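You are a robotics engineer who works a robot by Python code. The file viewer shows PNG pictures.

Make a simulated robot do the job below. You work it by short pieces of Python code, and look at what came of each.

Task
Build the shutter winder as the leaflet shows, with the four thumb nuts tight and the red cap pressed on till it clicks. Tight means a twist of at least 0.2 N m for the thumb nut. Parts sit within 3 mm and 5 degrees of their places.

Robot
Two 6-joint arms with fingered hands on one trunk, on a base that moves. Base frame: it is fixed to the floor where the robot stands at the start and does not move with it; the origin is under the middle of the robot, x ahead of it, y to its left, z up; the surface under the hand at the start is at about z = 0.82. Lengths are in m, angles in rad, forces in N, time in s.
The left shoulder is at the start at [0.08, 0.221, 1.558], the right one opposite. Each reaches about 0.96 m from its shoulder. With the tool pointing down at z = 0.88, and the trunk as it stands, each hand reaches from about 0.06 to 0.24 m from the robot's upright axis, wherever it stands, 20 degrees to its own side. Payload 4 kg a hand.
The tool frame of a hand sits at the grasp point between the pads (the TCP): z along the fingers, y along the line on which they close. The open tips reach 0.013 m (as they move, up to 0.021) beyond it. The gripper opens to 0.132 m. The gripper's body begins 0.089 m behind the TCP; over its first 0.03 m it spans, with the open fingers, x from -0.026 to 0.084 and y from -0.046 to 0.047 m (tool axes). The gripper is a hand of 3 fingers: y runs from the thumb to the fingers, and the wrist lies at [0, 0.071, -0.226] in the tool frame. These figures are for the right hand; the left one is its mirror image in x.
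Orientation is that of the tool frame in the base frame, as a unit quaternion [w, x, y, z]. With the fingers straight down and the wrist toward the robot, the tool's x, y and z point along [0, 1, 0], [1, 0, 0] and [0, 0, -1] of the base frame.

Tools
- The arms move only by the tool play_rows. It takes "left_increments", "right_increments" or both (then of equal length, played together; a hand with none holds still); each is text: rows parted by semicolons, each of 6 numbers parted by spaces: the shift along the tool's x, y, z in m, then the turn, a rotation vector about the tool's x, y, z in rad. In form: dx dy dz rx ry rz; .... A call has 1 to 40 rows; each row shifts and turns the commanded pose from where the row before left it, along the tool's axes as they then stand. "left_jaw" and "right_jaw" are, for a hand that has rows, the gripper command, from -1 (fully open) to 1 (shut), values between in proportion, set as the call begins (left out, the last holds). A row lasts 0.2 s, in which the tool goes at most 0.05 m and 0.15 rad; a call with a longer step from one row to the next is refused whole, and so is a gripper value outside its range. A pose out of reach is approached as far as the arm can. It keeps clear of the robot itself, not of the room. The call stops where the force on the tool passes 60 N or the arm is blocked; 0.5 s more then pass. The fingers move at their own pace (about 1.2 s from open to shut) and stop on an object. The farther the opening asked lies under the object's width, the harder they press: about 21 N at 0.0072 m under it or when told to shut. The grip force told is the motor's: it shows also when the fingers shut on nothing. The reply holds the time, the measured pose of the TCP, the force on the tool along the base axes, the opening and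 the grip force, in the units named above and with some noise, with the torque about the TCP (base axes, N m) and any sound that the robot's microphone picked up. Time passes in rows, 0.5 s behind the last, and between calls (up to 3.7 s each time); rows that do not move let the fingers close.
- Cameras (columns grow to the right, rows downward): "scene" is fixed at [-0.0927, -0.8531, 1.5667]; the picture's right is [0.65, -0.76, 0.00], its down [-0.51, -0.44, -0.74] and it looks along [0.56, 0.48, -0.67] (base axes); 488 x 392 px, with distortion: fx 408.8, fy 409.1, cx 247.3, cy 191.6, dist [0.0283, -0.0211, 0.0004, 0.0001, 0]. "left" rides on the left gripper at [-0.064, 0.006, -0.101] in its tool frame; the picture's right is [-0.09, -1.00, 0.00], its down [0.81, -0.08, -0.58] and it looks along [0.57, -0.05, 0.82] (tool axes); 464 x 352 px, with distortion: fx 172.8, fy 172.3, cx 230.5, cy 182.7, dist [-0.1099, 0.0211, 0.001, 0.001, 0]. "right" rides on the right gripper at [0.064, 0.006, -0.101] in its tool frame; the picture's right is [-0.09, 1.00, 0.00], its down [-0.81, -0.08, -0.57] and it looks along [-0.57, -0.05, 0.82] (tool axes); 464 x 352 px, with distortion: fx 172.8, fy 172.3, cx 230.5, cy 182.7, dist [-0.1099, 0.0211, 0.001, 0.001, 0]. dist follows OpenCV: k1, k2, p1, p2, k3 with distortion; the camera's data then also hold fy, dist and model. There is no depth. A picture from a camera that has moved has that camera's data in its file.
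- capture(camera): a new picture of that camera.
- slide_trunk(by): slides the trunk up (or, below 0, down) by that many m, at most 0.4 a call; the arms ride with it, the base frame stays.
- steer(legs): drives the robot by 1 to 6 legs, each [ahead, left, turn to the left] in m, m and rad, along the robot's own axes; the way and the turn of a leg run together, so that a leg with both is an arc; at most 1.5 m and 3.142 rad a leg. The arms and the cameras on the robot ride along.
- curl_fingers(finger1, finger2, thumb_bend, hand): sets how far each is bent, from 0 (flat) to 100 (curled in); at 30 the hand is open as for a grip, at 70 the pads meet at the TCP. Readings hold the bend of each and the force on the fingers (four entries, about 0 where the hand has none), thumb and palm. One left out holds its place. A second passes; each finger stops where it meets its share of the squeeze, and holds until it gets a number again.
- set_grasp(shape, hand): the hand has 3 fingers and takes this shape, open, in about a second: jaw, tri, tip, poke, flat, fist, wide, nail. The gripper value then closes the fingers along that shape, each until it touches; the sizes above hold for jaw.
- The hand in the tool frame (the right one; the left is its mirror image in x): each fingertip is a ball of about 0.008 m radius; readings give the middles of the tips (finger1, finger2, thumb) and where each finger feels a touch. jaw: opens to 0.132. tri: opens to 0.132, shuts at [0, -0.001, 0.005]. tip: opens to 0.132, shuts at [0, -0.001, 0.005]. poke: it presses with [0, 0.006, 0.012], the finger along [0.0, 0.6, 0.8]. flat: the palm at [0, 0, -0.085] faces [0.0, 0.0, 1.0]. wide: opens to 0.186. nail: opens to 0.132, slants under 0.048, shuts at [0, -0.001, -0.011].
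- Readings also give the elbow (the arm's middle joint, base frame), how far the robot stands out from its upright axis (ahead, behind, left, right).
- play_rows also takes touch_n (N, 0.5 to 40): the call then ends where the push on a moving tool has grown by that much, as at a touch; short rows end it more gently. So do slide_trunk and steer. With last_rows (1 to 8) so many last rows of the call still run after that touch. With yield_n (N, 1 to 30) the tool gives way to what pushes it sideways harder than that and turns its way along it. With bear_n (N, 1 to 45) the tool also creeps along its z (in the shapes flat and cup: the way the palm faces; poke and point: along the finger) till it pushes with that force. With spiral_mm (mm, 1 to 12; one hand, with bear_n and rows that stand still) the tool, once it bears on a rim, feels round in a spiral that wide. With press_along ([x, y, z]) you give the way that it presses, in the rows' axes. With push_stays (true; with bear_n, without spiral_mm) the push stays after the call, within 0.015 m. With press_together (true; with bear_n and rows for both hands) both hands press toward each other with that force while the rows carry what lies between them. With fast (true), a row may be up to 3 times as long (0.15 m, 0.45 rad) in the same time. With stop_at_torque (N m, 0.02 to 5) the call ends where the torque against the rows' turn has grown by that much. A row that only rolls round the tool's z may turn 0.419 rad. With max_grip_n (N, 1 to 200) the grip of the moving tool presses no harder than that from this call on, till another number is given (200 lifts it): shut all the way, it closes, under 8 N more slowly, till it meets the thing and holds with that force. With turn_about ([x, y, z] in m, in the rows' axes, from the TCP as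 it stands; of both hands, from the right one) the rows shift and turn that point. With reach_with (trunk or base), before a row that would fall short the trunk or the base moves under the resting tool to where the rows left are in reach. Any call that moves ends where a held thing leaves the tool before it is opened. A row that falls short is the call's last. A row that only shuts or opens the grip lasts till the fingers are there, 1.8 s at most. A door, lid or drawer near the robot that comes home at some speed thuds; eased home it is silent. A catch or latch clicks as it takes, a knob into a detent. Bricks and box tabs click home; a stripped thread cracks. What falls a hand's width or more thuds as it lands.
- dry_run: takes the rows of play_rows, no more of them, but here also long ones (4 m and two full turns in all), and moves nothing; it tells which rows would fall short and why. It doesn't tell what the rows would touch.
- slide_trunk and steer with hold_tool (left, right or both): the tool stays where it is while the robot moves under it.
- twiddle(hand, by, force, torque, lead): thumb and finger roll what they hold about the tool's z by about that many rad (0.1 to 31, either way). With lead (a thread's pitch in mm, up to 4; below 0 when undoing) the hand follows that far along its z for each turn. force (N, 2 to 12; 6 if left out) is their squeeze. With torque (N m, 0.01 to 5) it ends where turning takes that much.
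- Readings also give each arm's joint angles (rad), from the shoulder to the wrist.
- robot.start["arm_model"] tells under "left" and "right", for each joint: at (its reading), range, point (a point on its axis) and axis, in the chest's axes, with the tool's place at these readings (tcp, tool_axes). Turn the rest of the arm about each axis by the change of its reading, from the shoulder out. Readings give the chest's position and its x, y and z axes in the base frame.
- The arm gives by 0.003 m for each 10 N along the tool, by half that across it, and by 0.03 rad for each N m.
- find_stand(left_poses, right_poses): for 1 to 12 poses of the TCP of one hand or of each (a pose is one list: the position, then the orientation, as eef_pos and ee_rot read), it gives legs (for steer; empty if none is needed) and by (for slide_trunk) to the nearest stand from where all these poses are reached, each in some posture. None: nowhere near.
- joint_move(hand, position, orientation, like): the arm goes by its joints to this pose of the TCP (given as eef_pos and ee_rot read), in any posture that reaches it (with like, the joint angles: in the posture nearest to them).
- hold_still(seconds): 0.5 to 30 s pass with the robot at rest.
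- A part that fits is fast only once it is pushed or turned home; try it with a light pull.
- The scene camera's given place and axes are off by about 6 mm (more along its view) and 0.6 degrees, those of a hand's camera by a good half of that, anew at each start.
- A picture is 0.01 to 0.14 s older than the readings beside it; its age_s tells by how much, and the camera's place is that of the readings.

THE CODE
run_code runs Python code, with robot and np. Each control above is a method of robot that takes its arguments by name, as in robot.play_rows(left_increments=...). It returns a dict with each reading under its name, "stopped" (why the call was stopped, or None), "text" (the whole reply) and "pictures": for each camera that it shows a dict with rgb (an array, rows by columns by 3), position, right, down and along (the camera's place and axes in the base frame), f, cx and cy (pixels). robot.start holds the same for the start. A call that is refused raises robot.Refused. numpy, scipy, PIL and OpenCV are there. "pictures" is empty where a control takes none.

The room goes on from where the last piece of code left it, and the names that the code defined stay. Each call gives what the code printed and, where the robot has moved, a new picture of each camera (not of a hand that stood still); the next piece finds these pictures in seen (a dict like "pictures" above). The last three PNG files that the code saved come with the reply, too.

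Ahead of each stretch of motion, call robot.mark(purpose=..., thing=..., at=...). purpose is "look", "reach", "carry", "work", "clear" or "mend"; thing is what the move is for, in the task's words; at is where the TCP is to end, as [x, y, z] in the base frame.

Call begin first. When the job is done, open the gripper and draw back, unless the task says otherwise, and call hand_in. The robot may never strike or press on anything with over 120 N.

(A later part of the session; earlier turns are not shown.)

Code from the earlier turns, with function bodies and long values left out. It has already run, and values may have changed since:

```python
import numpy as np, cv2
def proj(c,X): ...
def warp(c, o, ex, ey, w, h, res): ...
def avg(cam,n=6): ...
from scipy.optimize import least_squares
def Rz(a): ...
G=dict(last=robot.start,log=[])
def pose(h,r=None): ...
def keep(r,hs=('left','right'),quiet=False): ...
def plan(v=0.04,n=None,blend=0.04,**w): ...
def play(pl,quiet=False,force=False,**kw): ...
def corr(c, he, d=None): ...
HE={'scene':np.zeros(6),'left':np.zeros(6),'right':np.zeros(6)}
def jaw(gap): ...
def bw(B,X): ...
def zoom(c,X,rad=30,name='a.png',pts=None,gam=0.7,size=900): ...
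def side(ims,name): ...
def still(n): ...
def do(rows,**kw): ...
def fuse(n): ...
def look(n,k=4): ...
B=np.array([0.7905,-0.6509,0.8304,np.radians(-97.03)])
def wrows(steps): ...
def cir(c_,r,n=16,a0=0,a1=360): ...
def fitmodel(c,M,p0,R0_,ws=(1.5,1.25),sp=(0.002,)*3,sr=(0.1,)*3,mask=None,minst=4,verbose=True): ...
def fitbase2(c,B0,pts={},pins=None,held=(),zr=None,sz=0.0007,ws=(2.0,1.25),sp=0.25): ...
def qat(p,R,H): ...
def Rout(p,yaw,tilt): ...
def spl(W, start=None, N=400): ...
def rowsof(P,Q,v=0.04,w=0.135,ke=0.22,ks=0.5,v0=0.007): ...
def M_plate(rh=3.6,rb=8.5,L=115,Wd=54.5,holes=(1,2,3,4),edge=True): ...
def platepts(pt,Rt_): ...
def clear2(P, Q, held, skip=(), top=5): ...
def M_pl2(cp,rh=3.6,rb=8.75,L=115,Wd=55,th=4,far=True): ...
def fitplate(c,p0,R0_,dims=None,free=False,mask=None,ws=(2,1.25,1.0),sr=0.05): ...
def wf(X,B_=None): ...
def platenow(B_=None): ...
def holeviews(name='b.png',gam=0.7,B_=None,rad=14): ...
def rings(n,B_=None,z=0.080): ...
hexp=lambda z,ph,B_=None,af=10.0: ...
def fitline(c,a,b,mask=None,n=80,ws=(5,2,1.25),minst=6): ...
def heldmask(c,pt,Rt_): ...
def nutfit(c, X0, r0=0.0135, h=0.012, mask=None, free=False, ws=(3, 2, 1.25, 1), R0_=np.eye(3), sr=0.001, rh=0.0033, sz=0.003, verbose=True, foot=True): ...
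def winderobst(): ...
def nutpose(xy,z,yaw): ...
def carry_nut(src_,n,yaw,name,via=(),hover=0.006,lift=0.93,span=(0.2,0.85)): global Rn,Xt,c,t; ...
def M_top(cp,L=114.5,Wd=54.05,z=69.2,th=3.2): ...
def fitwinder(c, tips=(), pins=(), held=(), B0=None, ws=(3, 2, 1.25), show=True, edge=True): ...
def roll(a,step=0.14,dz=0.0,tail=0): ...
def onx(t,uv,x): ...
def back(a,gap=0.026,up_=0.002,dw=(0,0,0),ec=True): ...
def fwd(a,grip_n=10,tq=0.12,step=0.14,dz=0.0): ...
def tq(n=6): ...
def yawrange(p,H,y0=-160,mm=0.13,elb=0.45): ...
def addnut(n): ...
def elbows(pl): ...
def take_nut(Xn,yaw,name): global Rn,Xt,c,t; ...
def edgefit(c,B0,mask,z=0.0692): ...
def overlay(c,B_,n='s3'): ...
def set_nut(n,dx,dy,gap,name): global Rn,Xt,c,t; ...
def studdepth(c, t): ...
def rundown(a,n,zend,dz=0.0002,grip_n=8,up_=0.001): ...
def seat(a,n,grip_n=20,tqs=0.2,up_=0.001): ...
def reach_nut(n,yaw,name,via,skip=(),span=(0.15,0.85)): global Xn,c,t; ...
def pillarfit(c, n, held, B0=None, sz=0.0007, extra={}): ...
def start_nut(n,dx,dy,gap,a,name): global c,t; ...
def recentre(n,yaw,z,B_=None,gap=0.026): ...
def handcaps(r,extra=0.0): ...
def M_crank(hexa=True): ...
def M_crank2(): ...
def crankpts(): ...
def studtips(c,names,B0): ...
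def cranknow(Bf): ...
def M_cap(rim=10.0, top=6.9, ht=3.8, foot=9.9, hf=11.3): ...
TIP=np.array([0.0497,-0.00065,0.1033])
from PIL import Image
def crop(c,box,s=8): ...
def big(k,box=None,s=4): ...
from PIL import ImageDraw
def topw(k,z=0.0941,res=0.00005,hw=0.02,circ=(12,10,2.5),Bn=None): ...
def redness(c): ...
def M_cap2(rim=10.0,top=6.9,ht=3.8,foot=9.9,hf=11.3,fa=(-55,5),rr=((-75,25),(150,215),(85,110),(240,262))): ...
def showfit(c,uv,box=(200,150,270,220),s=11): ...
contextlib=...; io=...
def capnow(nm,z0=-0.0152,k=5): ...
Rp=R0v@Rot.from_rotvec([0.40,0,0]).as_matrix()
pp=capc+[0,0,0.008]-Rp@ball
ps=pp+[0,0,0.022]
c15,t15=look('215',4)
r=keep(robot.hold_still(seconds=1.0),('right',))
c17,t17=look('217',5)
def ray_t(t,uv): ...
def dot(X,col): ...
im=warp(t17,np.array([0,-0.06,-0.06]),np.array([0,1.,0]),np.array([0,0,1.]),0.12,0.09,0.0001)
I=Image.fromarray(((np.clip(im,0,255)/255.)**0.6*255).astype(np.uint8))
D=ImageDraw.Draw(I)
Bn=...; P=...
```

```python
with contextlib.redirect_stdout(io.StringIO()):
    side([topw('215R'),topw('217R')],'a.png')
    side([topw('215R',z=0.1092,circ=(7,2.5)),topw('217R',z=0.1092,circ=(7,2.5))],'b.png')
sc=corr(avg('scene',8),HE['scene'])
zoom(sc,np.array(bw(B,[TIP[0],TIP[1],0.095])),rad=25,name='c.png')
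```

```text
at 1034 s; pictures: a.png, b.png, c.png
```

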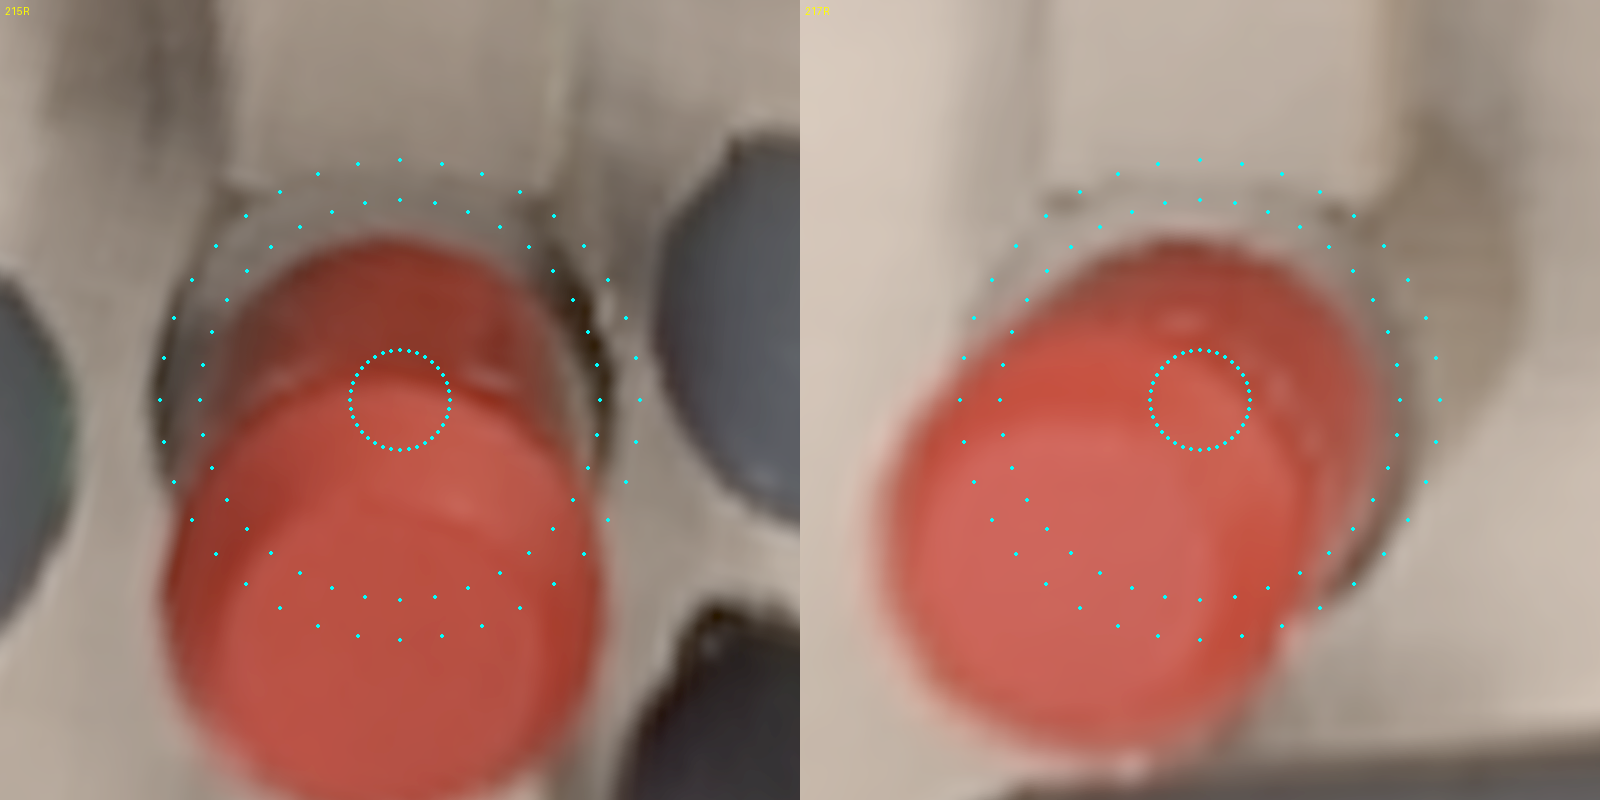

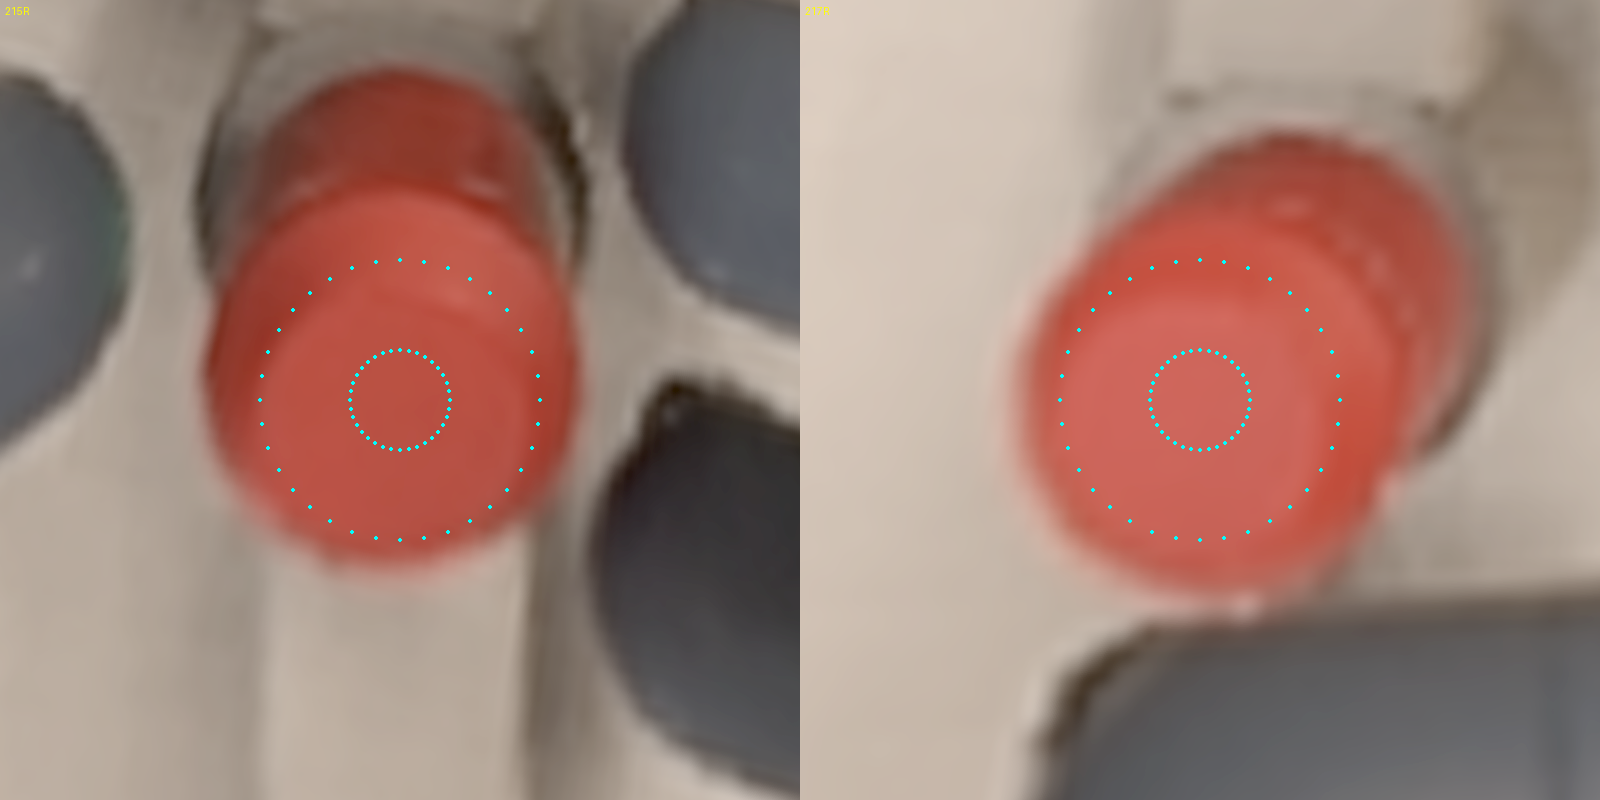

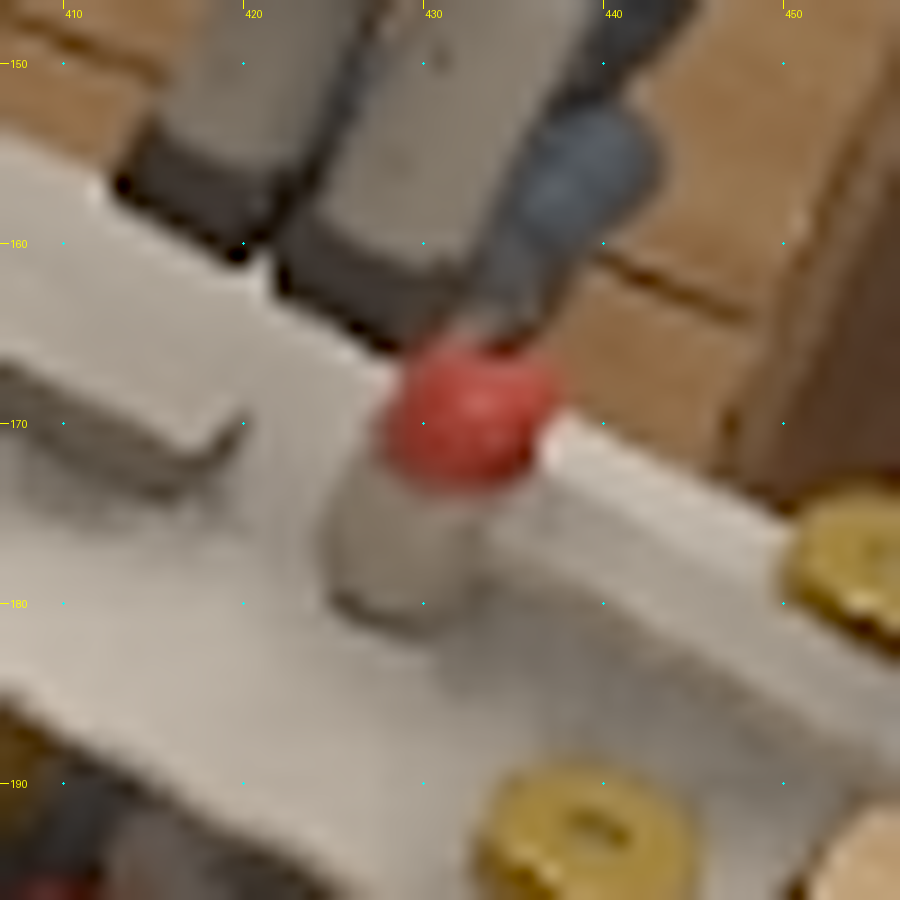

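```python
for e in G['log']:
    if e.get('right_shape') in('tip','jaw','fingers') and 'right_finger_gap' in e and e['right_finger_gap']<0.02: print(e['t'],e['right_shape'],e['right_finger_gap'],e['right_bend'],e['right_fingertips'])
r=do(wrows([(0.0005,0.0003,-0.002)]*3+[(0,0,0)]),right_jaw=-1)
print(r['right_fingertips'],r['right_bend'],r['right_shape'])
```

```text
20.3 tip 0.0015 [71.0, 71.0, 69.0] [[0.0125, 0.0065, 0.0052], [-0.0121, 0.0047, 0.004], [-0.0002, -0.0094, 0.0026]]
21.8 tip 0.0 [70.0, 72.0, 72.0] [[0.0119, 0.0087, 0.0056], [-0.0123, 0.0042, 0.0037], [0.0001, -0.0073, 0.0029]]
24.0 tip 0.0 [72.0, 77.0, 76.0] [[0.0125, 0.0038, 0.0044], [-0.012, -0.0059, -0.0011], [0.0, 0.0037, -0.0005]]
29.0 tip 0.0027 [71.0, 71.0, 68.0] [[0.0117, 0.0057, 0.0049], [-0.0122, 0.005, 0.0049], [0.0003, -0.0108, 0.0032]]
32.4 tip 0.0006 [71.0, 70.0, 69.0] [[0.0117, 0.0057, 0.0049], [-0.0115, 0.0061, 0.006], [0.0003, -0.0079, 0.0022]]
101.4 jaw 0.0087 [68.0, 67.0, 67.0] [[0.0122, 0.0114, 0.0049], [-0.0119, 0.0114, 0.0053], [0.0002, -0.0127, 0.0048]]
102.6 jaw 0.0087 [68.0, 67.0, 67.0] [[0.0117, 0.0108, 0.0052], [-0.0119, 0.0114, 0.0053], [0.0002, -0.0127, 0.0048]]
103.9 jaw 0.0003 [71.0, 71.0, 70.0] [[0.0123, 0.0055, 0.0066], [-0.0121, 0.0061, 0.0052], [-0.0001, -0.0071, 0.0038]]
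110.0 jaw 0.0079 [68.0, 69.0, 67.0] [[0.0117, 0.0106, 0.0046], [-0.0118, 0.0092, 0.0057], [0.0001, -0.0109, 0.003]]
111.4 jaw 0.0079 [68.0, 69.0, 67.0] [[0.0117, 0.0106, 0.0046], [-0.0118, 0.0092, 0.0057], [0.0001, -0.0109, 0.003]]
118.2 jaw 0.0072 [69.0, 70.0, 67.0] [[0.0118, 0.0105, 0.0033], [-0.0119, 0.0088, 0.0045], [0.0001, -0.0124, 0.0033]]
119.5 jaw 0.0072 [69.0, 70.0, 67.0] [[0.0118, 0.0105, 0.0033], [-0.0119, 0.0088, 0.0045], [0.0001, -0.0124, 0.0033]]
123.5 jaw 0.0074 [69.0, 70.0, 67.0] [[0.0118, 0.0105, 0.0033], [-0.0119, 0.0088, 0.0045], [0.0001, -0.0124, 0.0033]]
135.5 fingers 0.0178 [63.0, 66.0, 68.0] [[0.0125, 0.0204, 0.004], [-0.0115, 0.0129, 0.0079], [0.0004, -0.0114, 0.0035]]
136.5 fingers 0.0174 [63.0, 66.0, 68.0] [[0.0118, 0.0201, 0.0048], [-0.0115, 0.0129, 0.0079], [0.0004, -0.0114, 0.0035]]
137.9 fingers 0.0174 [63.0, 66.0, 68.0] [[0.0118, 0.0201, 0.0048], [-0.0115, 0.0129, 0.0079], [0.0004, -0.0114, 0.0035]]
171.3 jaw 0.009 [68.0, 69.0, 67.0] [[0.0123, 0.0102, 0.0053], [-0.0122, 0.0101, 0.0045], [-0.0001, -0.0115, 0.0032]]
172.1 jaw 0.009 [68.0, 69.0, 67.0] [[0.0123, 0.0102, 0.0053], [-0.0122, 0.0101, 0.0045], [-0.0001, -0.0115, 0.0032]]
178.5 jaw 0.0089 [69.0, 69.0, 67.0] [[0.0119, 0.0099, 0.0045], [-0.0122, 0.0101, 0.0045], [-0.0001, -0.0132, 0.0029]]
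179.4 jaw 0.0089 [69.0, 69.0, 67.0] [[0.0119, 0.0099, 0.0045], [-0.0122, 0.0101, 0.0045], [-0.0001, -0.0132, 0.0029]]
181.4 jaw 0.0089 [69.0, 69.0, 67.0] [[0.0131, 0.0111, 0.0045], [-0.0122, 0.0101, 0.0045], [-0.0001, -0.0132, 0.0029]]
191.8 jaw 0.009 [68.0, 68.0, 67.0] [[0.0116, 0.0114, 0.0043], [-0.0121, 0.0118, 0.0037], [-0.0003, -0.0129, 0.0029]]
192.7 jaw 0.0091 [68.0, 68.0, 67.0] [[0.0116, 0.0114, 0.0043], [-0.0121, 0.0115, 0.0052], [-0.0003, -0.0129, 0.0029]]
198.7 jaw 0.009 [69.0, 69.0, 67.0] [[0.0119, 0.0103, 0.0042], [-0.0119, 0.0111, 0.0043], [-0.0003, -0.0129, 0.0029]]
199.4 jaw 0.009 [69.0, 69.0, 67.0] [[0.0119, 0.0103, 0.0042], [-0.0119, 0.0111, 0.0043], [-0.0003, -0.0129, 0.0029]]
201.2 jaw 0.0103 [70.0, 69.0, 67.0] [[0.0125, 0.0091, 0.0035], [-0.0119, 0.0111, 0.0043], [-0.0003, -0.0129, 0.0029]]
202.4 jaw 0.0156 [68.0, 67.0, 65.0] [[0.0121, 0.0121, 0.0047], [-0.012, 0.0133, 0.0038], [-0.0002, -0.0154, 0.0029]]
211.5 jaw 0.0074 [69.0, 71.0, 67.0] [[0.0121, 0.0105, 0.0056], [-0.0128, 0.0067, 0.0035], [-0.0002, -0.0116, 0.0035]]
212.8 jaw 0.0061 [68.0, 71.0, 68.0] [[0.0122, 0.0109, 0.0042], [-0.0129, 0.0065, 0.0043], [0.0006, -0.01, 0.0021]]
214.6 jaw 0.0042 [67.0, 75.0, 69.0] [[0.0122, 0.0116, 0.0073], [-0.0108, -0.0027, 0.0015], [0.0002, -0.0074, 0.0014]]
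243.0 jaw 0.0173 [66.0, 66.0, 65.0] [[0.0121, 0.0149, 0.0052], [-0.0131, 0.0154, 0.0039], [-0.0003, -0.0134, 0.0018]]
244.1 jaw 0.017 [66.0, 66.0, 65.0] [[0.0121, 0.0149, 0.0052], [-0.0121, 0.0146, 0.0047], [-0.0003, -0.0134, 0.0018]]
245.8 jaw 0.0043 [72.0, 72.0, 78.0] [[0.0112, 0.0042, 0.0019], [-0.0116, 0.0038, 0.0023], [0.0, -0.0019, -0.0005]]
307.6 fingers 0.0095 [68.0, 68.0, 70.0] [[0.0116, 0.0108, 0.0064], [-0.0117, 0.0095, 0.0062], [-0.0006, -0.0113, 0.0056]]
308.5 fingers 0.0096 [68.0, 68.0, 70.0] [[0.0116, 0.0108, 0.0064], [-0.0117, 0.0095, 0.0062], [-0.0006, -0.0113, 0.0056]]
312.6 fingers 0.0095 [68.0, 68.0, 70.0] [[0.0116, 0.0108, 0.0064], [-0.0117, 0.0095, 0.0062], [-0.0006, -0.0113, 0.0056]]
313.5 fingers 0.0095 [68.0, 68.0, 70.0] [[0.0116, 0.0108, 0.0064], [-0.0117, 0.0095, 0.0062], [-0.0006, -0.0113, 0.0056]]
314.3 fingers 0.0095 [68.0, 68.0, 70.0] [[0.0116, 0.0108, 0.0064], [-0.0117, 0.0095, 0.0062], [-0.0006, -0.0113, 0.0056]]
315.7 fingers 0.0095 [68.0, 68.0, 70.0] [[0.0116, 0.0108, 0.0064], [-0.0117, 0.0095, 0.0062], [-0.0006, -0.0113, 0.0056]]
319.2 fingers 0.0099 [69.0, 69.0, 69.0] [[0.012, 0.0115, 0.0042], [-0.0116, 0.0106, 0.0047], [0.0003, -0.0118, 0.0041]]
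326.0 fingers 0.0102 [69.0, 69.0, 69.0] [[0.0115, 0.0094, 0.005], [-0.0117, 0.0094, 0.0051], [-0.0003, -0.0119, 0.0052]]
327.8 fingers 0.0095 [69.0, 69.0, 69.0] [[0.0115, 0.0094, 0.005], [-0.0117, 0.0094, 0.0051], [-0.0003, -0.0119, 0.0052]]
330.3 fingers 0.0095 [69.0, 69.0, 69.0] [[0.0115, 0.0094, 0.005], [-0.0117, 0.0094, 0.0051], [-0.0003, -0.0119, 0.0052]]
331.2 fingers 0.0095 [69.0, 69.0, 69.0] [[0.0115, 0.0094, 0.005], [-0.0117, 0.0094, 0.0051], [-0.0003, -0.0119, 0.0052]]
332.6 fingers 0.0095 [69.0, 69.0, 69.0] [[0.0115, 0.0094, 0.005], [-0.0117, 0.0094, 0.0051], [-0.0003, -0.0119, 0.0052]]
336.8 fingers 0.0102 [68.0, 69.0, 68.0] [[0.0118, 0.0111, 0.0059], [-0.0117, 0.0094, 0.0051], [-0.0003, -0.0119, 0.0038]]
343.2 fingers 0.0119 [67.0, 69.0, 68.0] [[0.0123, 0.012, 0.0063], [-0.0117, 0.0095, 0.0043], [0.0, -0.0118, 0.0036]]
344.4 fingers 0.0108 [68.0, 70.0, 68.0] [[0.0113, 0.0112, 0.0068], [-0.0117, 0.0095, 0.0043], [0.0, -0.0118, 0.0036]]
347.3 fingers 0.0108 [68.0, 70.0, 68.0] [[0.0113, 0.0112, 0.0068], [-0.0117, 0.0095, 0.0043], [0.0, -0.0118, 0.0036]]
348.1 fingers 0.0108 [68.0, 70.0, 68.0] [[0.0113, 0.0112, 0.0068], [-0.0117, 0.0095, 0.0043], [0.0, -0.0118, 0.0036]]
349.6 fingers 0.0108 [68.0, 70.0, 68.0] [[0.0113, 0.0112, 0.0068], [-0.0117, 0.0095, 0.0043], [0.0, -0.0118, 0.0036]]
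350.9 fingers 0.0113 [67.0, 67.0, 70.0] [[0.0122, 0.012, 0.006], [-0.0124, 0.0126, 0.007], [0.0003, -0.0106, 0.0052]]
353.2 fingers 0.011 [66.0, 67.0, 70.0] [[0.0125, 0.0133, 0.006], [-0.0124, 0.0126, 0.007], [0.0003, -0.0095, 0.0051]]
359.2 fingers 0.0107 [68.0, 69.0, 68.0] [[0.0115, 0.0106, 0.006], [-0.012, 0.0101, 0.0045], [-0.0004, -0.0119, 0.0045]]
360.3 fingers 0.0099 [68.0, 69.0, 68.0] [[0.0115, 0.0106, 0.006], [-0.012, 0.0101, 0.0045], [-0.0004, -0.0119, 0.0045]]
362.9 fingers 0.0099 [68.0, 69.0, 68.0] [[0.0115, 0.0106, 0.006], [-0.012, 0.0101, 0.0045], [-0.0004, -0.0119, 0.0045]]
363.6 fingers 0.0099 [68.0, 69.0, 68.0] [[0.0115, 0.0106, 0.006], [-0.012, 0.0101, 0.0045], [-0.0004, -0.0119, 0.0045]]
365.1 fingers 0.0099 [68.0, 69.0, 68.0] [[0.0115, 0.0106, 0.006], [-0.012, 0.0101, 0.0045], [-0.0004, -0.0119, 0.0045]]
367.8 fingers 0.0104 [68.0, 68.0, 70.0] [[0.0115, 0.0112, 0.0047], [-0.0116, 0.0107, 0.0057], [0.0004, -0.0114, 0.005]]
t 1034.8 stopped: None
  right [ 0.7848 -0.6983  0.9737] yaw 167.8 z [ 0.3761 -0.0819 -0.9229] F [0.1, -0.2, 0.0] T [-0.03, 0.02, 0.01] gap 0.0 grip 0.0 ff [0.0, 0.0, 0.0, 0.1, 0.0, 0.1]
  > right joints allow a turn about the tool's z of: [0.175, -2.094]
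[[0.0116, 0.0141, -0.0214], [-0.0123, 0.0138, -0.0208], [-0.0005, 0.026, -0.0127]] [75.0, 75.0, 75.0] poke
at 1035 s; pictures: scene, right
```

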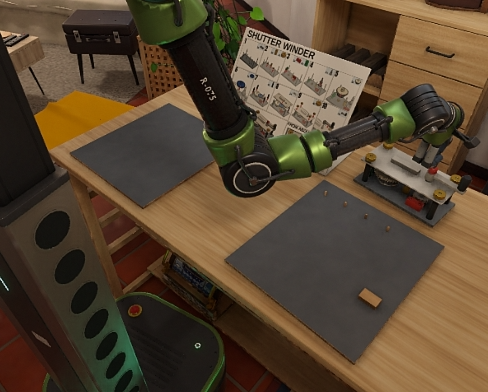

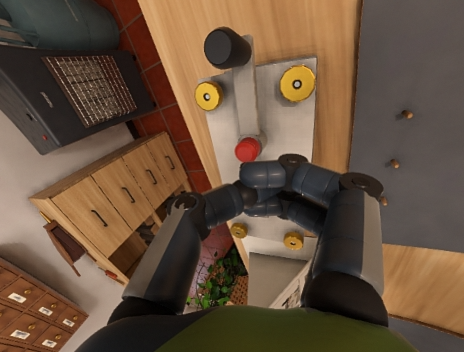

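```python
r=keep(robot.curl_fingers(finger1=65,finger2=65,thumb_bend=70,hand='right'),('right',))
print(r['right_fingertips'],r['right_bend'],r['right_shape'])
c18,t18=look('218',5)
Image.fromarray(np.clip(c18['rgb'],0,255).astype(np.uint8)).crop((130,90,400,300)).resize((270*5,210*5),Image.BICUBIC).save('a.png')
```

```text
t 1036.3 stopped: None
  right [ 0.7849 -0.6986  0.9737] yaw 167.8 z [ 0.3761 -0.0819 -0.9229] F [-0.1, -0.2, 0.6] T [-0.01, 0.0, 0.01] gap 0.002 grip 0.0 ff [0.0, 0.0, 0.0, 0.1, 0.0, 0.0]
[[0.0121, -0.0038, -0.0098], [-0.0119, -0.0034, -0.0111], [0.0005, 0.0073, -0.003]] [78.0, 79.0, 77.0] fingers
at 1036 s; pictures: scene, a.png
```

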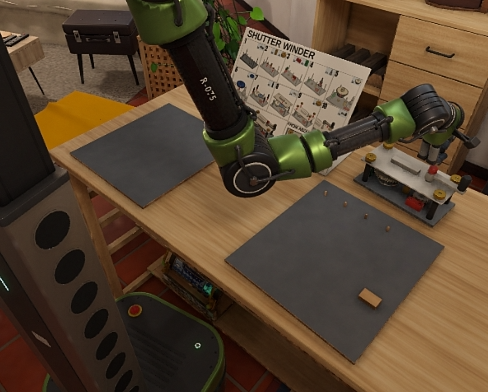

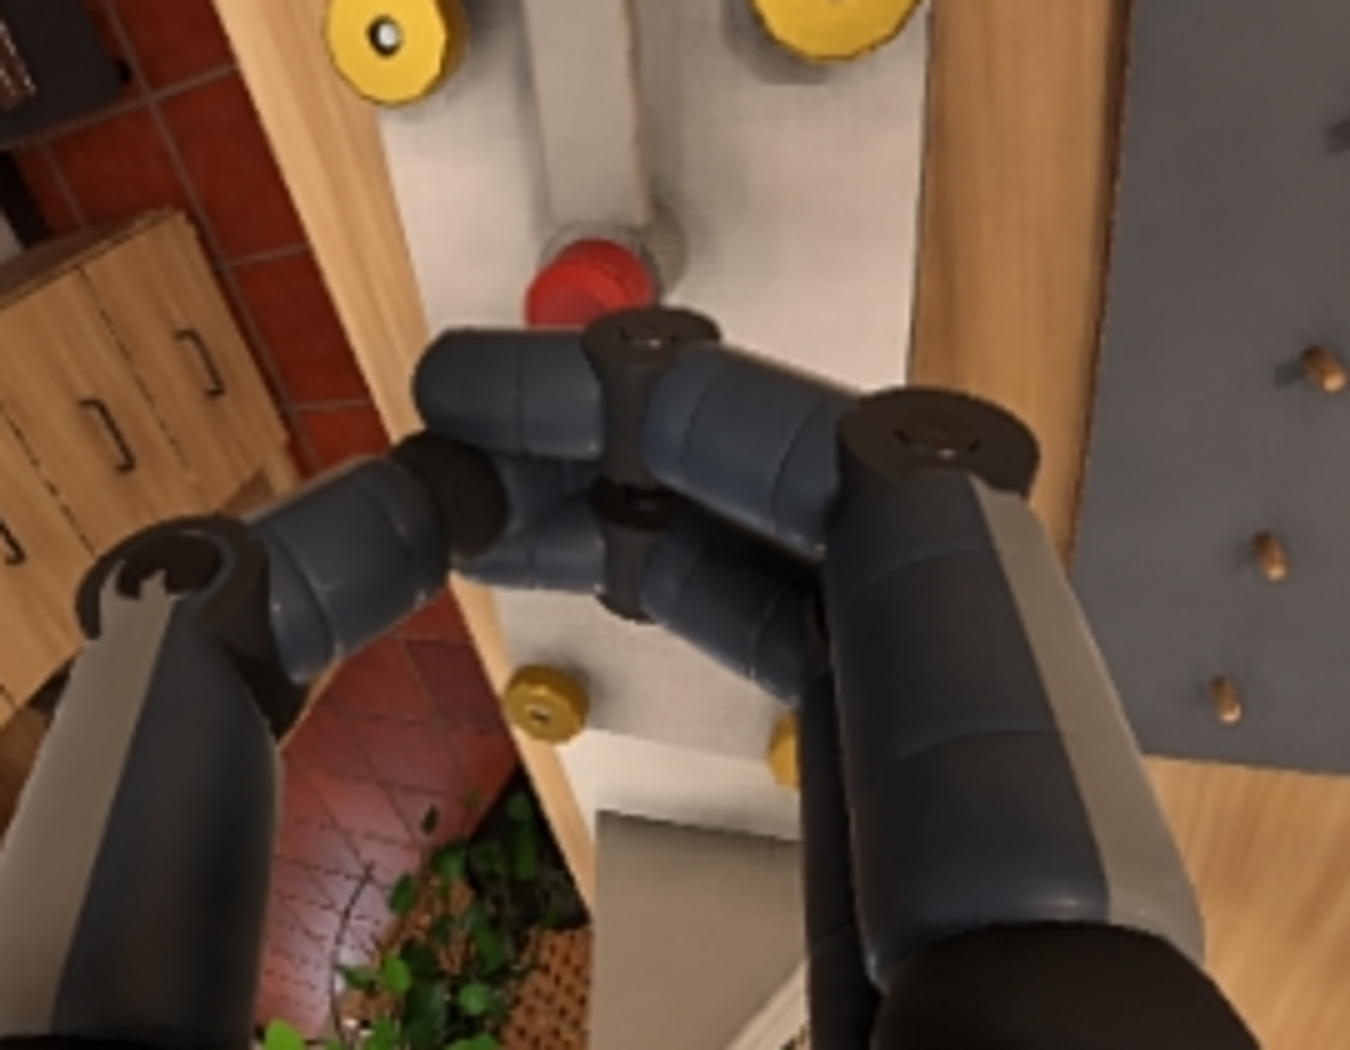

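```python
r=keep(robot.hold_still(seconds=0.5),('right',))
print(r['right_fingertips'],r['right_bend'],r['right_shape'])
```

```text
t 1036.8 stopped: None
  right [ 0.7848 -0.6985  0.9736] yaw 167.8 z [ 0.3761 -0.0819 -0.9229] F [-0.4, 0.1, -0.2] T [0.0, 0.0, 0.01] gap 0.0015 grip 0.0 ff [0.1, 0.0, 0.1, 0.0, 0.1, 0.0]
[[0.0115, -0.0033, -0.0082], [-0.0116, -0.0024, -0.0087], [0.0005, 0.0073, -0.003]] [78.0, 78.0, 77.0] fingers
at 1037 s; pictures: scene
```

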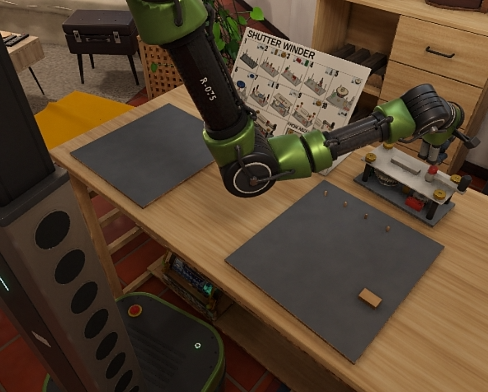

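```python
robot.mark(purpose='mend',thing='red cap',at=[0.7848,-0.6985,0.9736])
r=keep(robot.set_grasp(shape='jaw',hand='right'),('right',))
print(r['right_fingertips'],r['right_bend'],r['right_shape'])
c19,t19=look('219',5)
Image.fromarray(np.clip(c19['rgb'],0,255).astype(np.uint8)).resize((464*3,352*3),Image.BICUBIC).save('a.png')
```

```text
t 1037.7 stopped: None
  right [ 0.7848 -0.6985  0.9737] yaw 167.8 z [ 0.3761 -0.0819 -0.9229] F [-0.4, 0.4, -0.5] T [0.02, 0.01, 0.02] gap 0.1316 grip 0.1 ff [0.1, 0.0, 0.0, 0.0, 0.1, 0.0]
[[0.0119, 0.0683, 0.0067], [-0.0114, 0.0684, 0.0069], [-0.0006, -0.0707, 0.0061]] [33.0, 33.0, 27.0] jaw
at 1038 s; pictures: scene, right, a.png
```

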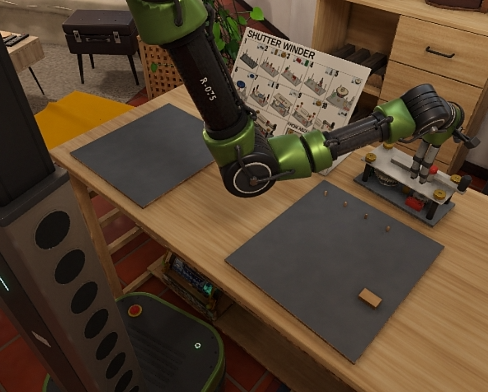

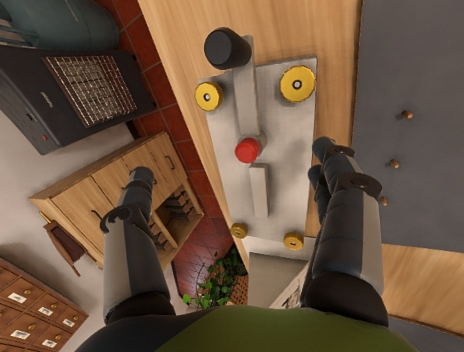

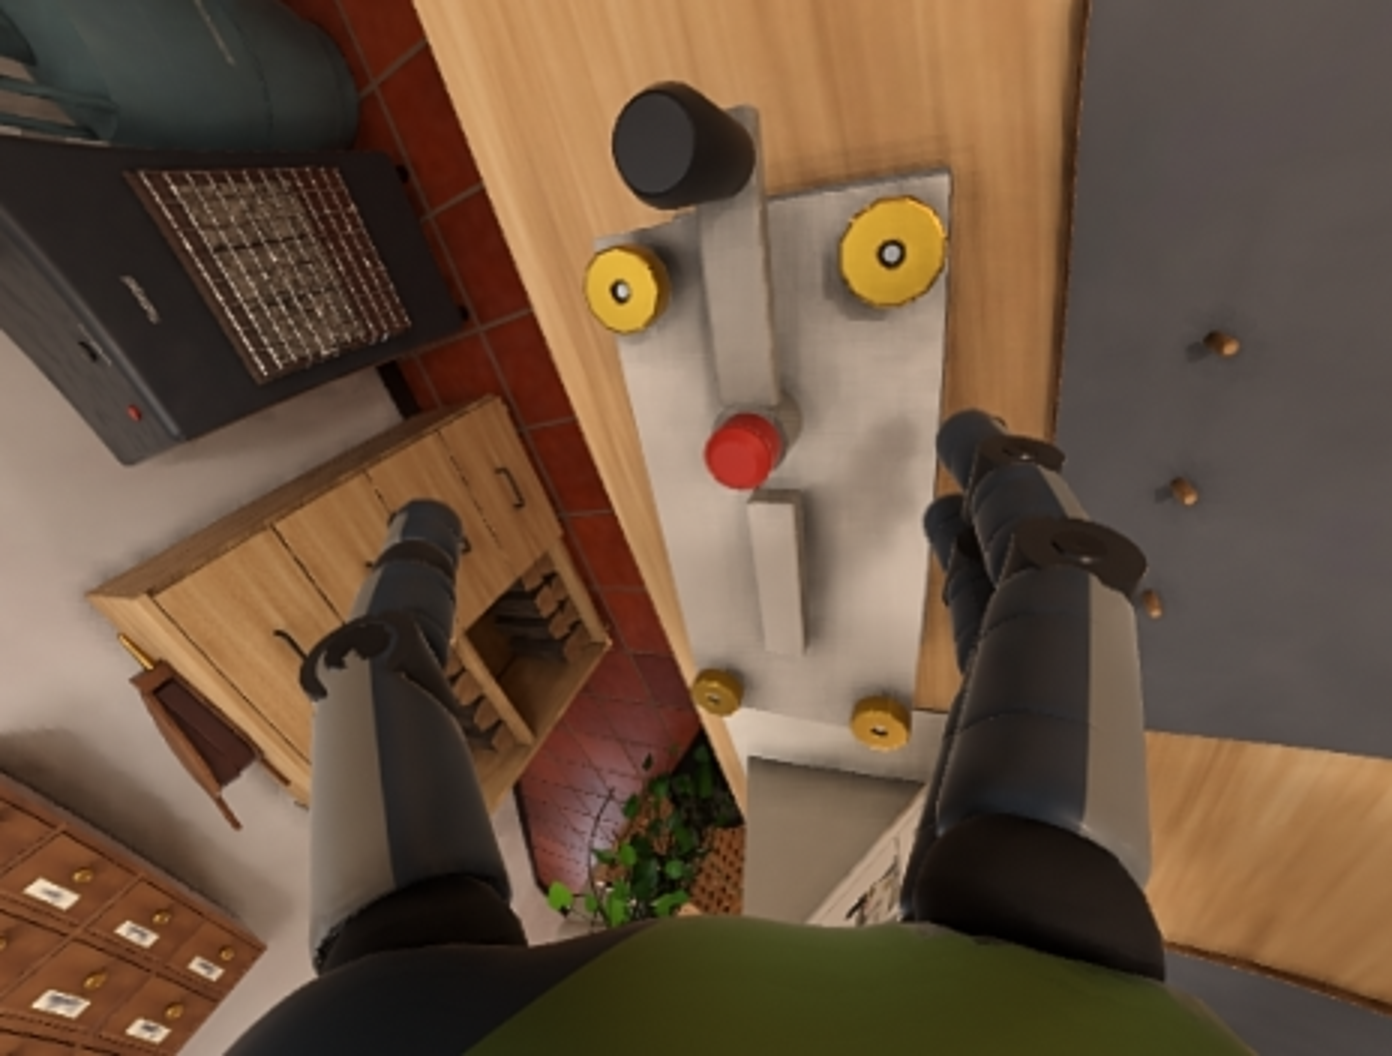

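```python
def capworld(cc):
    P=studtips(cc,['s1','s2','s3','s4'],B) if True else None
    c0=np.array([0.7852,-0.6984,0.9359]); v=cc['position']-c0; az=np.arctan2(v[1],v[0])
    rs=fitmodel(cc,M_cap(),c0,Rz(az),ws=(2.5,1.5,1.25),sp=(0.002,0.002,0.0007),sr=(0.03,0.03,0.001),verbose=False)
    return rs[0]+rs[1][:,2]*0.0038
top=capworld(c19); print('cap top',top)
p,R=pose('right')
yh=R[:,1].copy(); yh[2]=0; yh/=np.linalg.norm(yh)
th=np.array([0,-0.0135,0.004])
pt=top+yh*0.0015+[0,0,0.008]-R@th; print('touch pose',pt,'now',p)
robot.mark(purpose='reach',thing='red cap',at=[float(v) for v in pt])
d=pt+[0,0,0.006]-p
# sideways first and down last, so that the closing fingers pass over the cap
w=[0.05,0.07,0.1,0.13,0.16,0.17,0.17,0.15]
steps=[np.r_[d[:2]*a,d[2]*b] for a,b in zip([0.15,0.2,0.2,0.2,0.15,0.1,0,0],w)]
r=do(wrows(steps+[(0,0,0)]),right_jaw=jaw(0.009))
print(r['right_fingertips'],r['right_bend'])
c20,t20=look('220',5)
p,R=pose('right'); thw=p+R@np.array(r['right_fingertips'][2]); print('thumb',thw,'rel top',(thw-top)*1000)
crop(c20,(172,120,292,220),10).save('a.png')
```

```text
cap top [ 0.7863 -0.6984  0.9398]
touch pose [ 0.7711 -0.6952  0.9463] now [ 0.785  -0.6989  0.9732]
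t 1040.2 stopped: None
  right [ 0.7708 -0.6957  0.9518] yaw 167.8 z [ 0.3761 -0.0819 -0.9229] F [-0.3, 0.5, 0.5] T [-0.02, -0.01, 0.0] gap 0.01 grip 0.1 ff [0.1, 0.0, 0.0, 0.0, 0.0, 0.0]
  > right joints allow a turn about the tool's z of: [0.175, -2.094]
[[0.0119, 0.0101, 0.0036], [-0.0125, 0.0104, 0.0046], [0.0004, -0.0092, 0.0023]] [70.0, 70.0, 68.0]
thumb [ 0.7803 -0.6984  0.9531] rel top [-5.9604  0.0411 13.2421]
at 1040 s; pictures: scene, right, a.png
```

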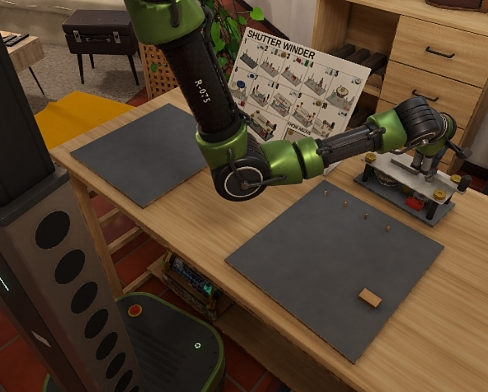

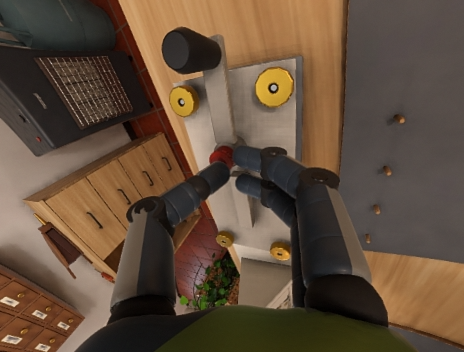

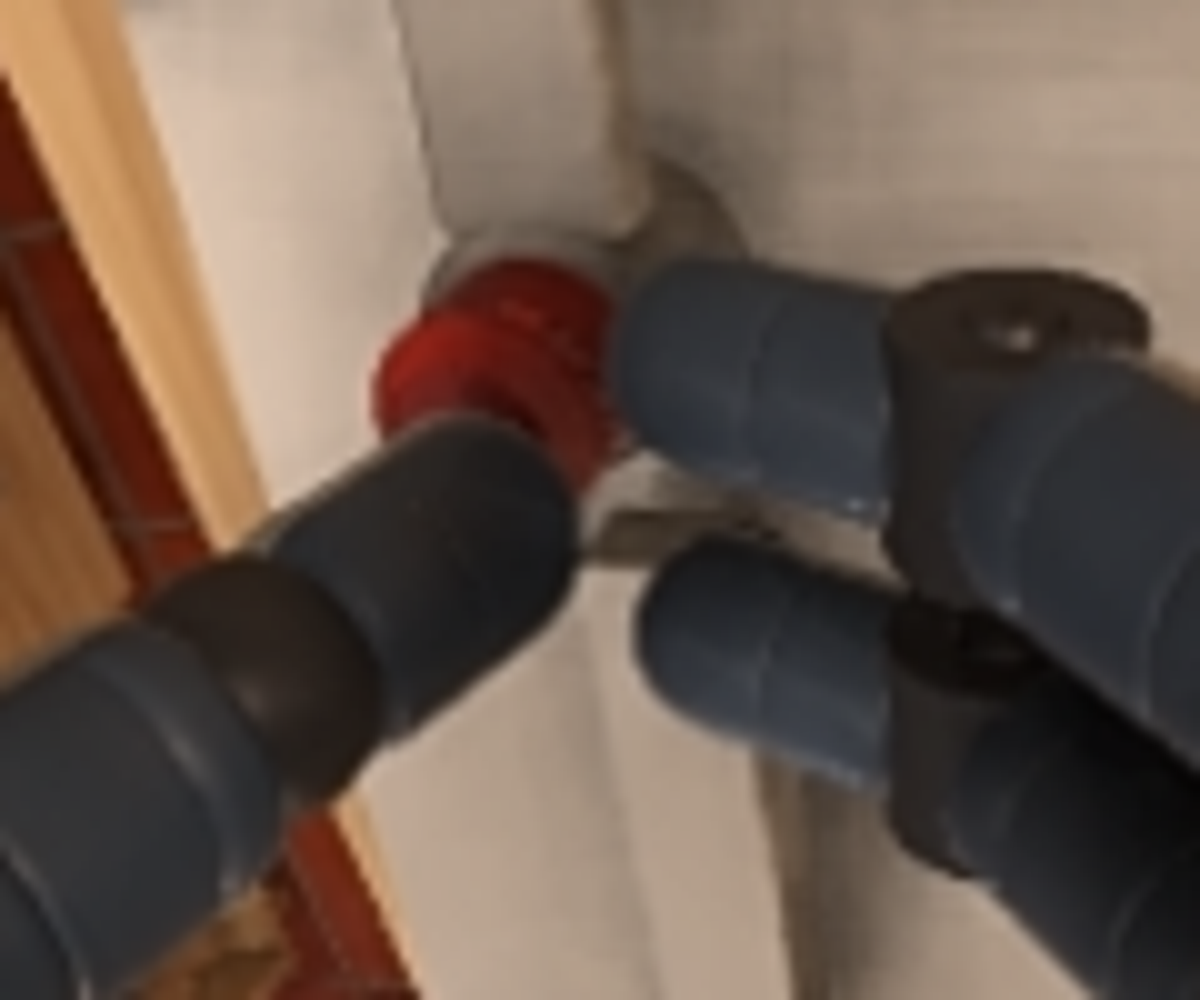

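```python
r=keep(robot.hold_still(seconds=0.5),('right',)); print(r['right_fingertips'])
c21,t21=look('221',5)
p,R=pose('right'); th=np.array(r['right_fingertips'][2]); thw=p+R@th
Mv=cir((0,0,0),10,16,-100,40)+cir((0,0,-11.3),9.9,14,-50,50)
c0=top-[0,0,0.0038]; v=c21['position']-c0; az=np.arctan2(v[1],v[0])
X=np.array([m[0] for m in M_cap()]); 
I=showfit(c21,proj(c21,X@Rz(az).T+c0),box=(190,130,260,200)); 
u=proj(c21,thw); D=ImageDraw.Draw(I); x,y=(u[0]+0.5-190)*11,(u[1]+0.5-130)*11; rr=0.008*c21['f']/np.linalg.norm(thw-c21['position'])*11; D.ellipse([x-rr,y-rr,x+rr,y+rr],outline=(255,255,0)); I.save('a.png')
print('thumb rel top',(thw-top)*1000, 'along yh',(thw-top)@yh*1000)
```

```text
t 1040.7 stopped: None
  right [ 0.7708 -0.6957  0.9518] yaw 167.8 z [ 0.3761 -0.0819 -0.9229] F [-1.2, -0.4, -0.2] T [-0.01, -0.03, -0.01] gap 0.0084 grip 0.1 ff [0.0, 0.0, 0.0, 0.1, 0.0, 0.0]
[[0.0123, 0.0127, 0.0054], [-0.0116, 0.0122, 0.0054], [-0.0007, -0.0125, 0.0042]]
thumb rel top [-2.0404  0.3231 12.8078] along yh 2.062758564120228
at 1041 s; pictures: scene, a.png
```

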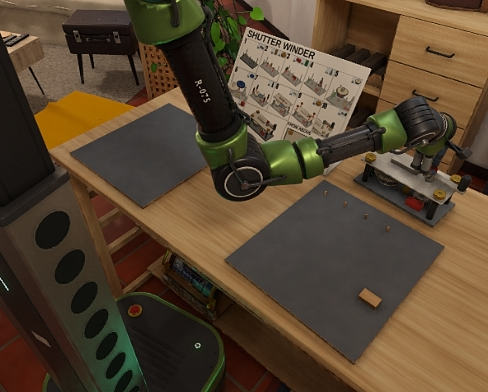

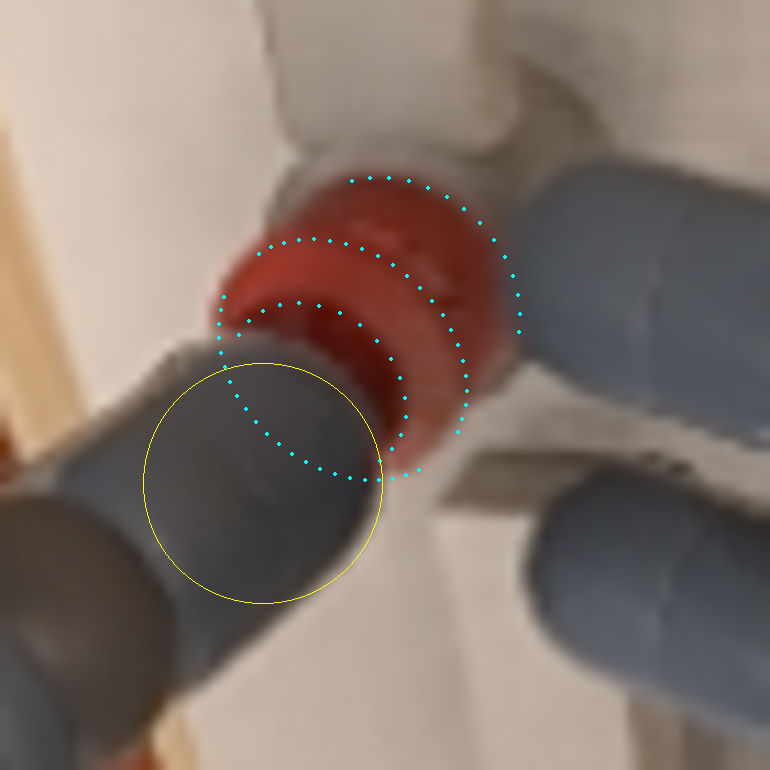

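```python
robot.mark(purpose='work',thing='red cap',at=[0.7712,-0.6958,0.945])
r=do(wrows([np.r_[-yh[:2]*0.0003,-0.0015]]*2+[(0,0,-0.0015)]*5),touch_n=3)
print(r['right_fingertips'],r.get('right_touch'))
p,R=pose('right')
def tp(r):
    p,R=pose('right',r); T=r.get('right_touch')
    if T is None: return
    for i,x in enumerate(T):
        try: print('  touch',i,'rel cap top',((p+R@np.array(x,float)-top)*1000).round(1))
        except Exception as e: print('  touch',i,x)
    print('  thumb ball rel top',((p+R@np.array(r['right_fingertips'][2])-top)*1000).round(1))
tp(r)
c22,t22=look('222',4)
crop(c22,(172,120,292,220),10).save('a.png')
```

```text
t 1042.2 stopped: stopped in row 5 (right hand): the force on the tool changed by as much as was asked; the commanded pose now lies on the row's line, as far along as the tool got
  right [ 0.7706 -0.6968  0.9495] yaw 167.8 z [ 0.3798 -0.0837 -0.9213] F [-0.3, -0.1, 0.9] T [0.01, -0.02, 0.01] gap 0.0095 grip 0.1 ff [0.0, 0.0, 0.0, 0.0, 0.9, 0.0]
  > right joints allow a turn about the tool's z of: [0.175, -2.094]
  > stopped in row 5 (right hand): the force on the tool changed by as much as was asked; the commanded pose now lies on the row's line, as far along as the tool got
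[[0.0123, 0.0127, 0.0054], [-0.0116, 0.0122, 0.0054], [0.0004, -0.0133, 0.0033]] [None, None, [0.0008, -0.0151, 0.0143]]
  touch 0 None
  touch 1 None
  touch 2 rel cap top [ 3.2 -3.3  2.4]
  thumb ball rel top [-2.5 -1.6 11.8]
at 1042 s; pictures: scene, a.png
```

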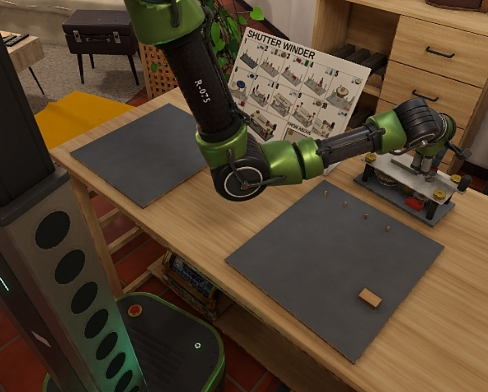

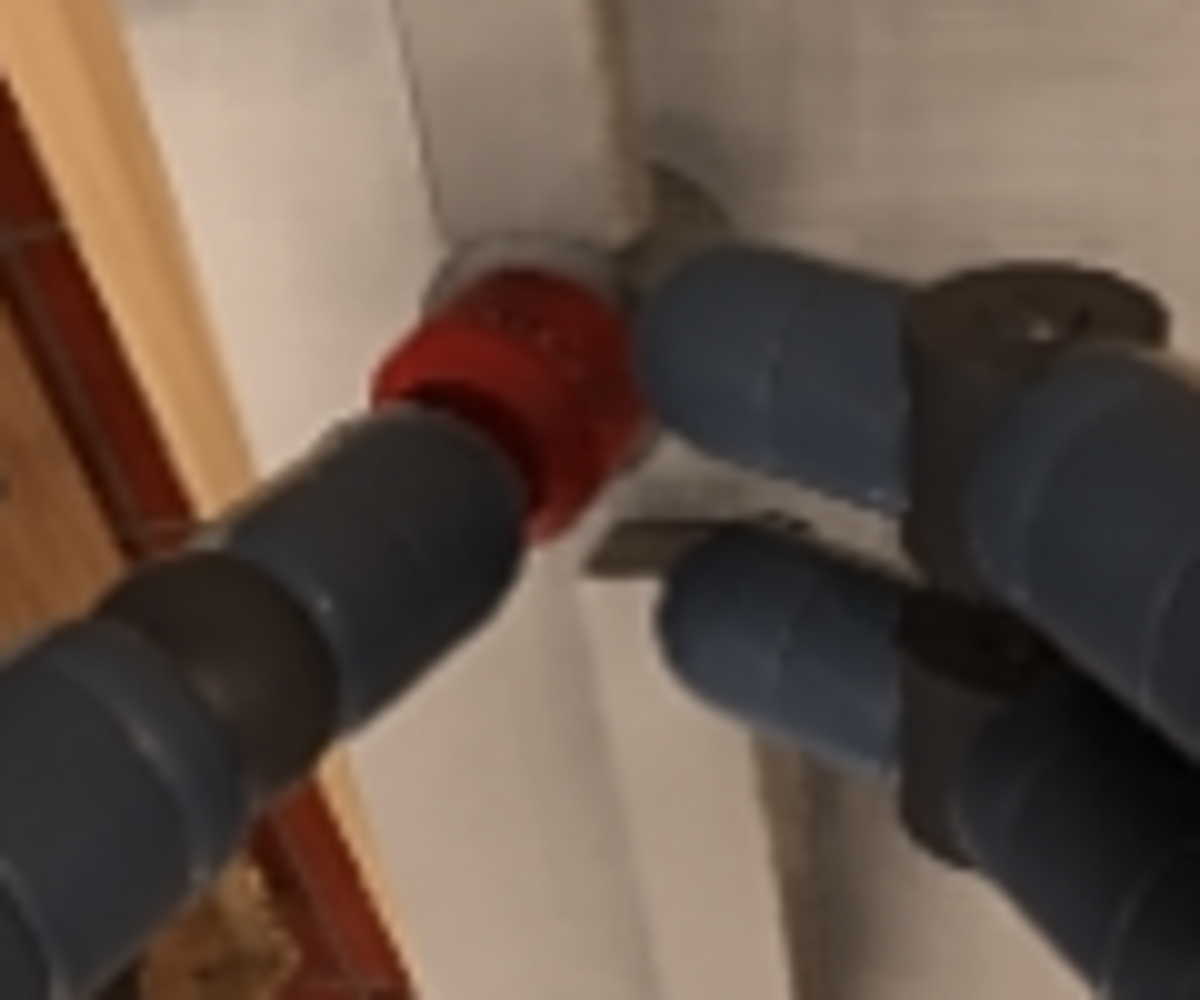

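```python
r=do(wrows([(-0.001,0.0012,0.001),(-0.0012,0.0012,0.0),(0,0,-0.001)]))
tp(r)
p,R=pose('right'); dn=[float(v) for v in R.T@np.array([0,0,-1.])]; print(dn)
r=do(still(10),bear_n=15,press_along=dn)
print(r['right_fingertips'],r.get('right_touch')); tp(r)
c23,t23=look('223',4)
side([crop(c22,(182,120,282,220),8),crop(c23,(182,120,282,220),8)],'a.png')
```

```text
t 1043.0 stopped: None
  right [ 0.7695 -0.6927  0.9505] yaw 167.8 z [ 0.3798 -0.0837 -0.9213] F [0.4, -0.7, 0.2] T [-0.02, -0.01, 0.01] gap 0.0079 grip 0.0 ff [0.1, 0.1, 0.0, 0.1, 0.2, 0.0]
  > right joints allow a turn about the tool's z of: [0.175, -2.094]
[-0.0017342206895725187, 0.38889898963663283, 0.9212787679840483]
t 1045.3 stopped: None
  right [ 0.7699 -0.6934  0.9487] yaw 167.8 z [ 0.3979 -0.0912 -0.9129] F [0.9, -0.8, 16.2] T [-0.08, -0.33, 0.0] gap 0.0089 grip 0.1 ff [0.1, 0.0, 0.0, 0.0, 15.7, 0.0]
  > right joints allow a turn about the tool's z of: [0.175, -2.269]
  > heard: snap
[[0.0123, 0.0127, 0.0054], [-0.0116, 0.0122, 0.0054], [0.0004, -0.0133, 0.0033]] [None, None, [0.0004, -0.015, 0.0149]]
  touch 0 None
  touch 1 None
  touch 2 rel cap top [2.9 0.4 1.4]
  thumb ball rel top [-3.3  1.8 11.3]
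at 1045 s; pictures: scene, a.png
```

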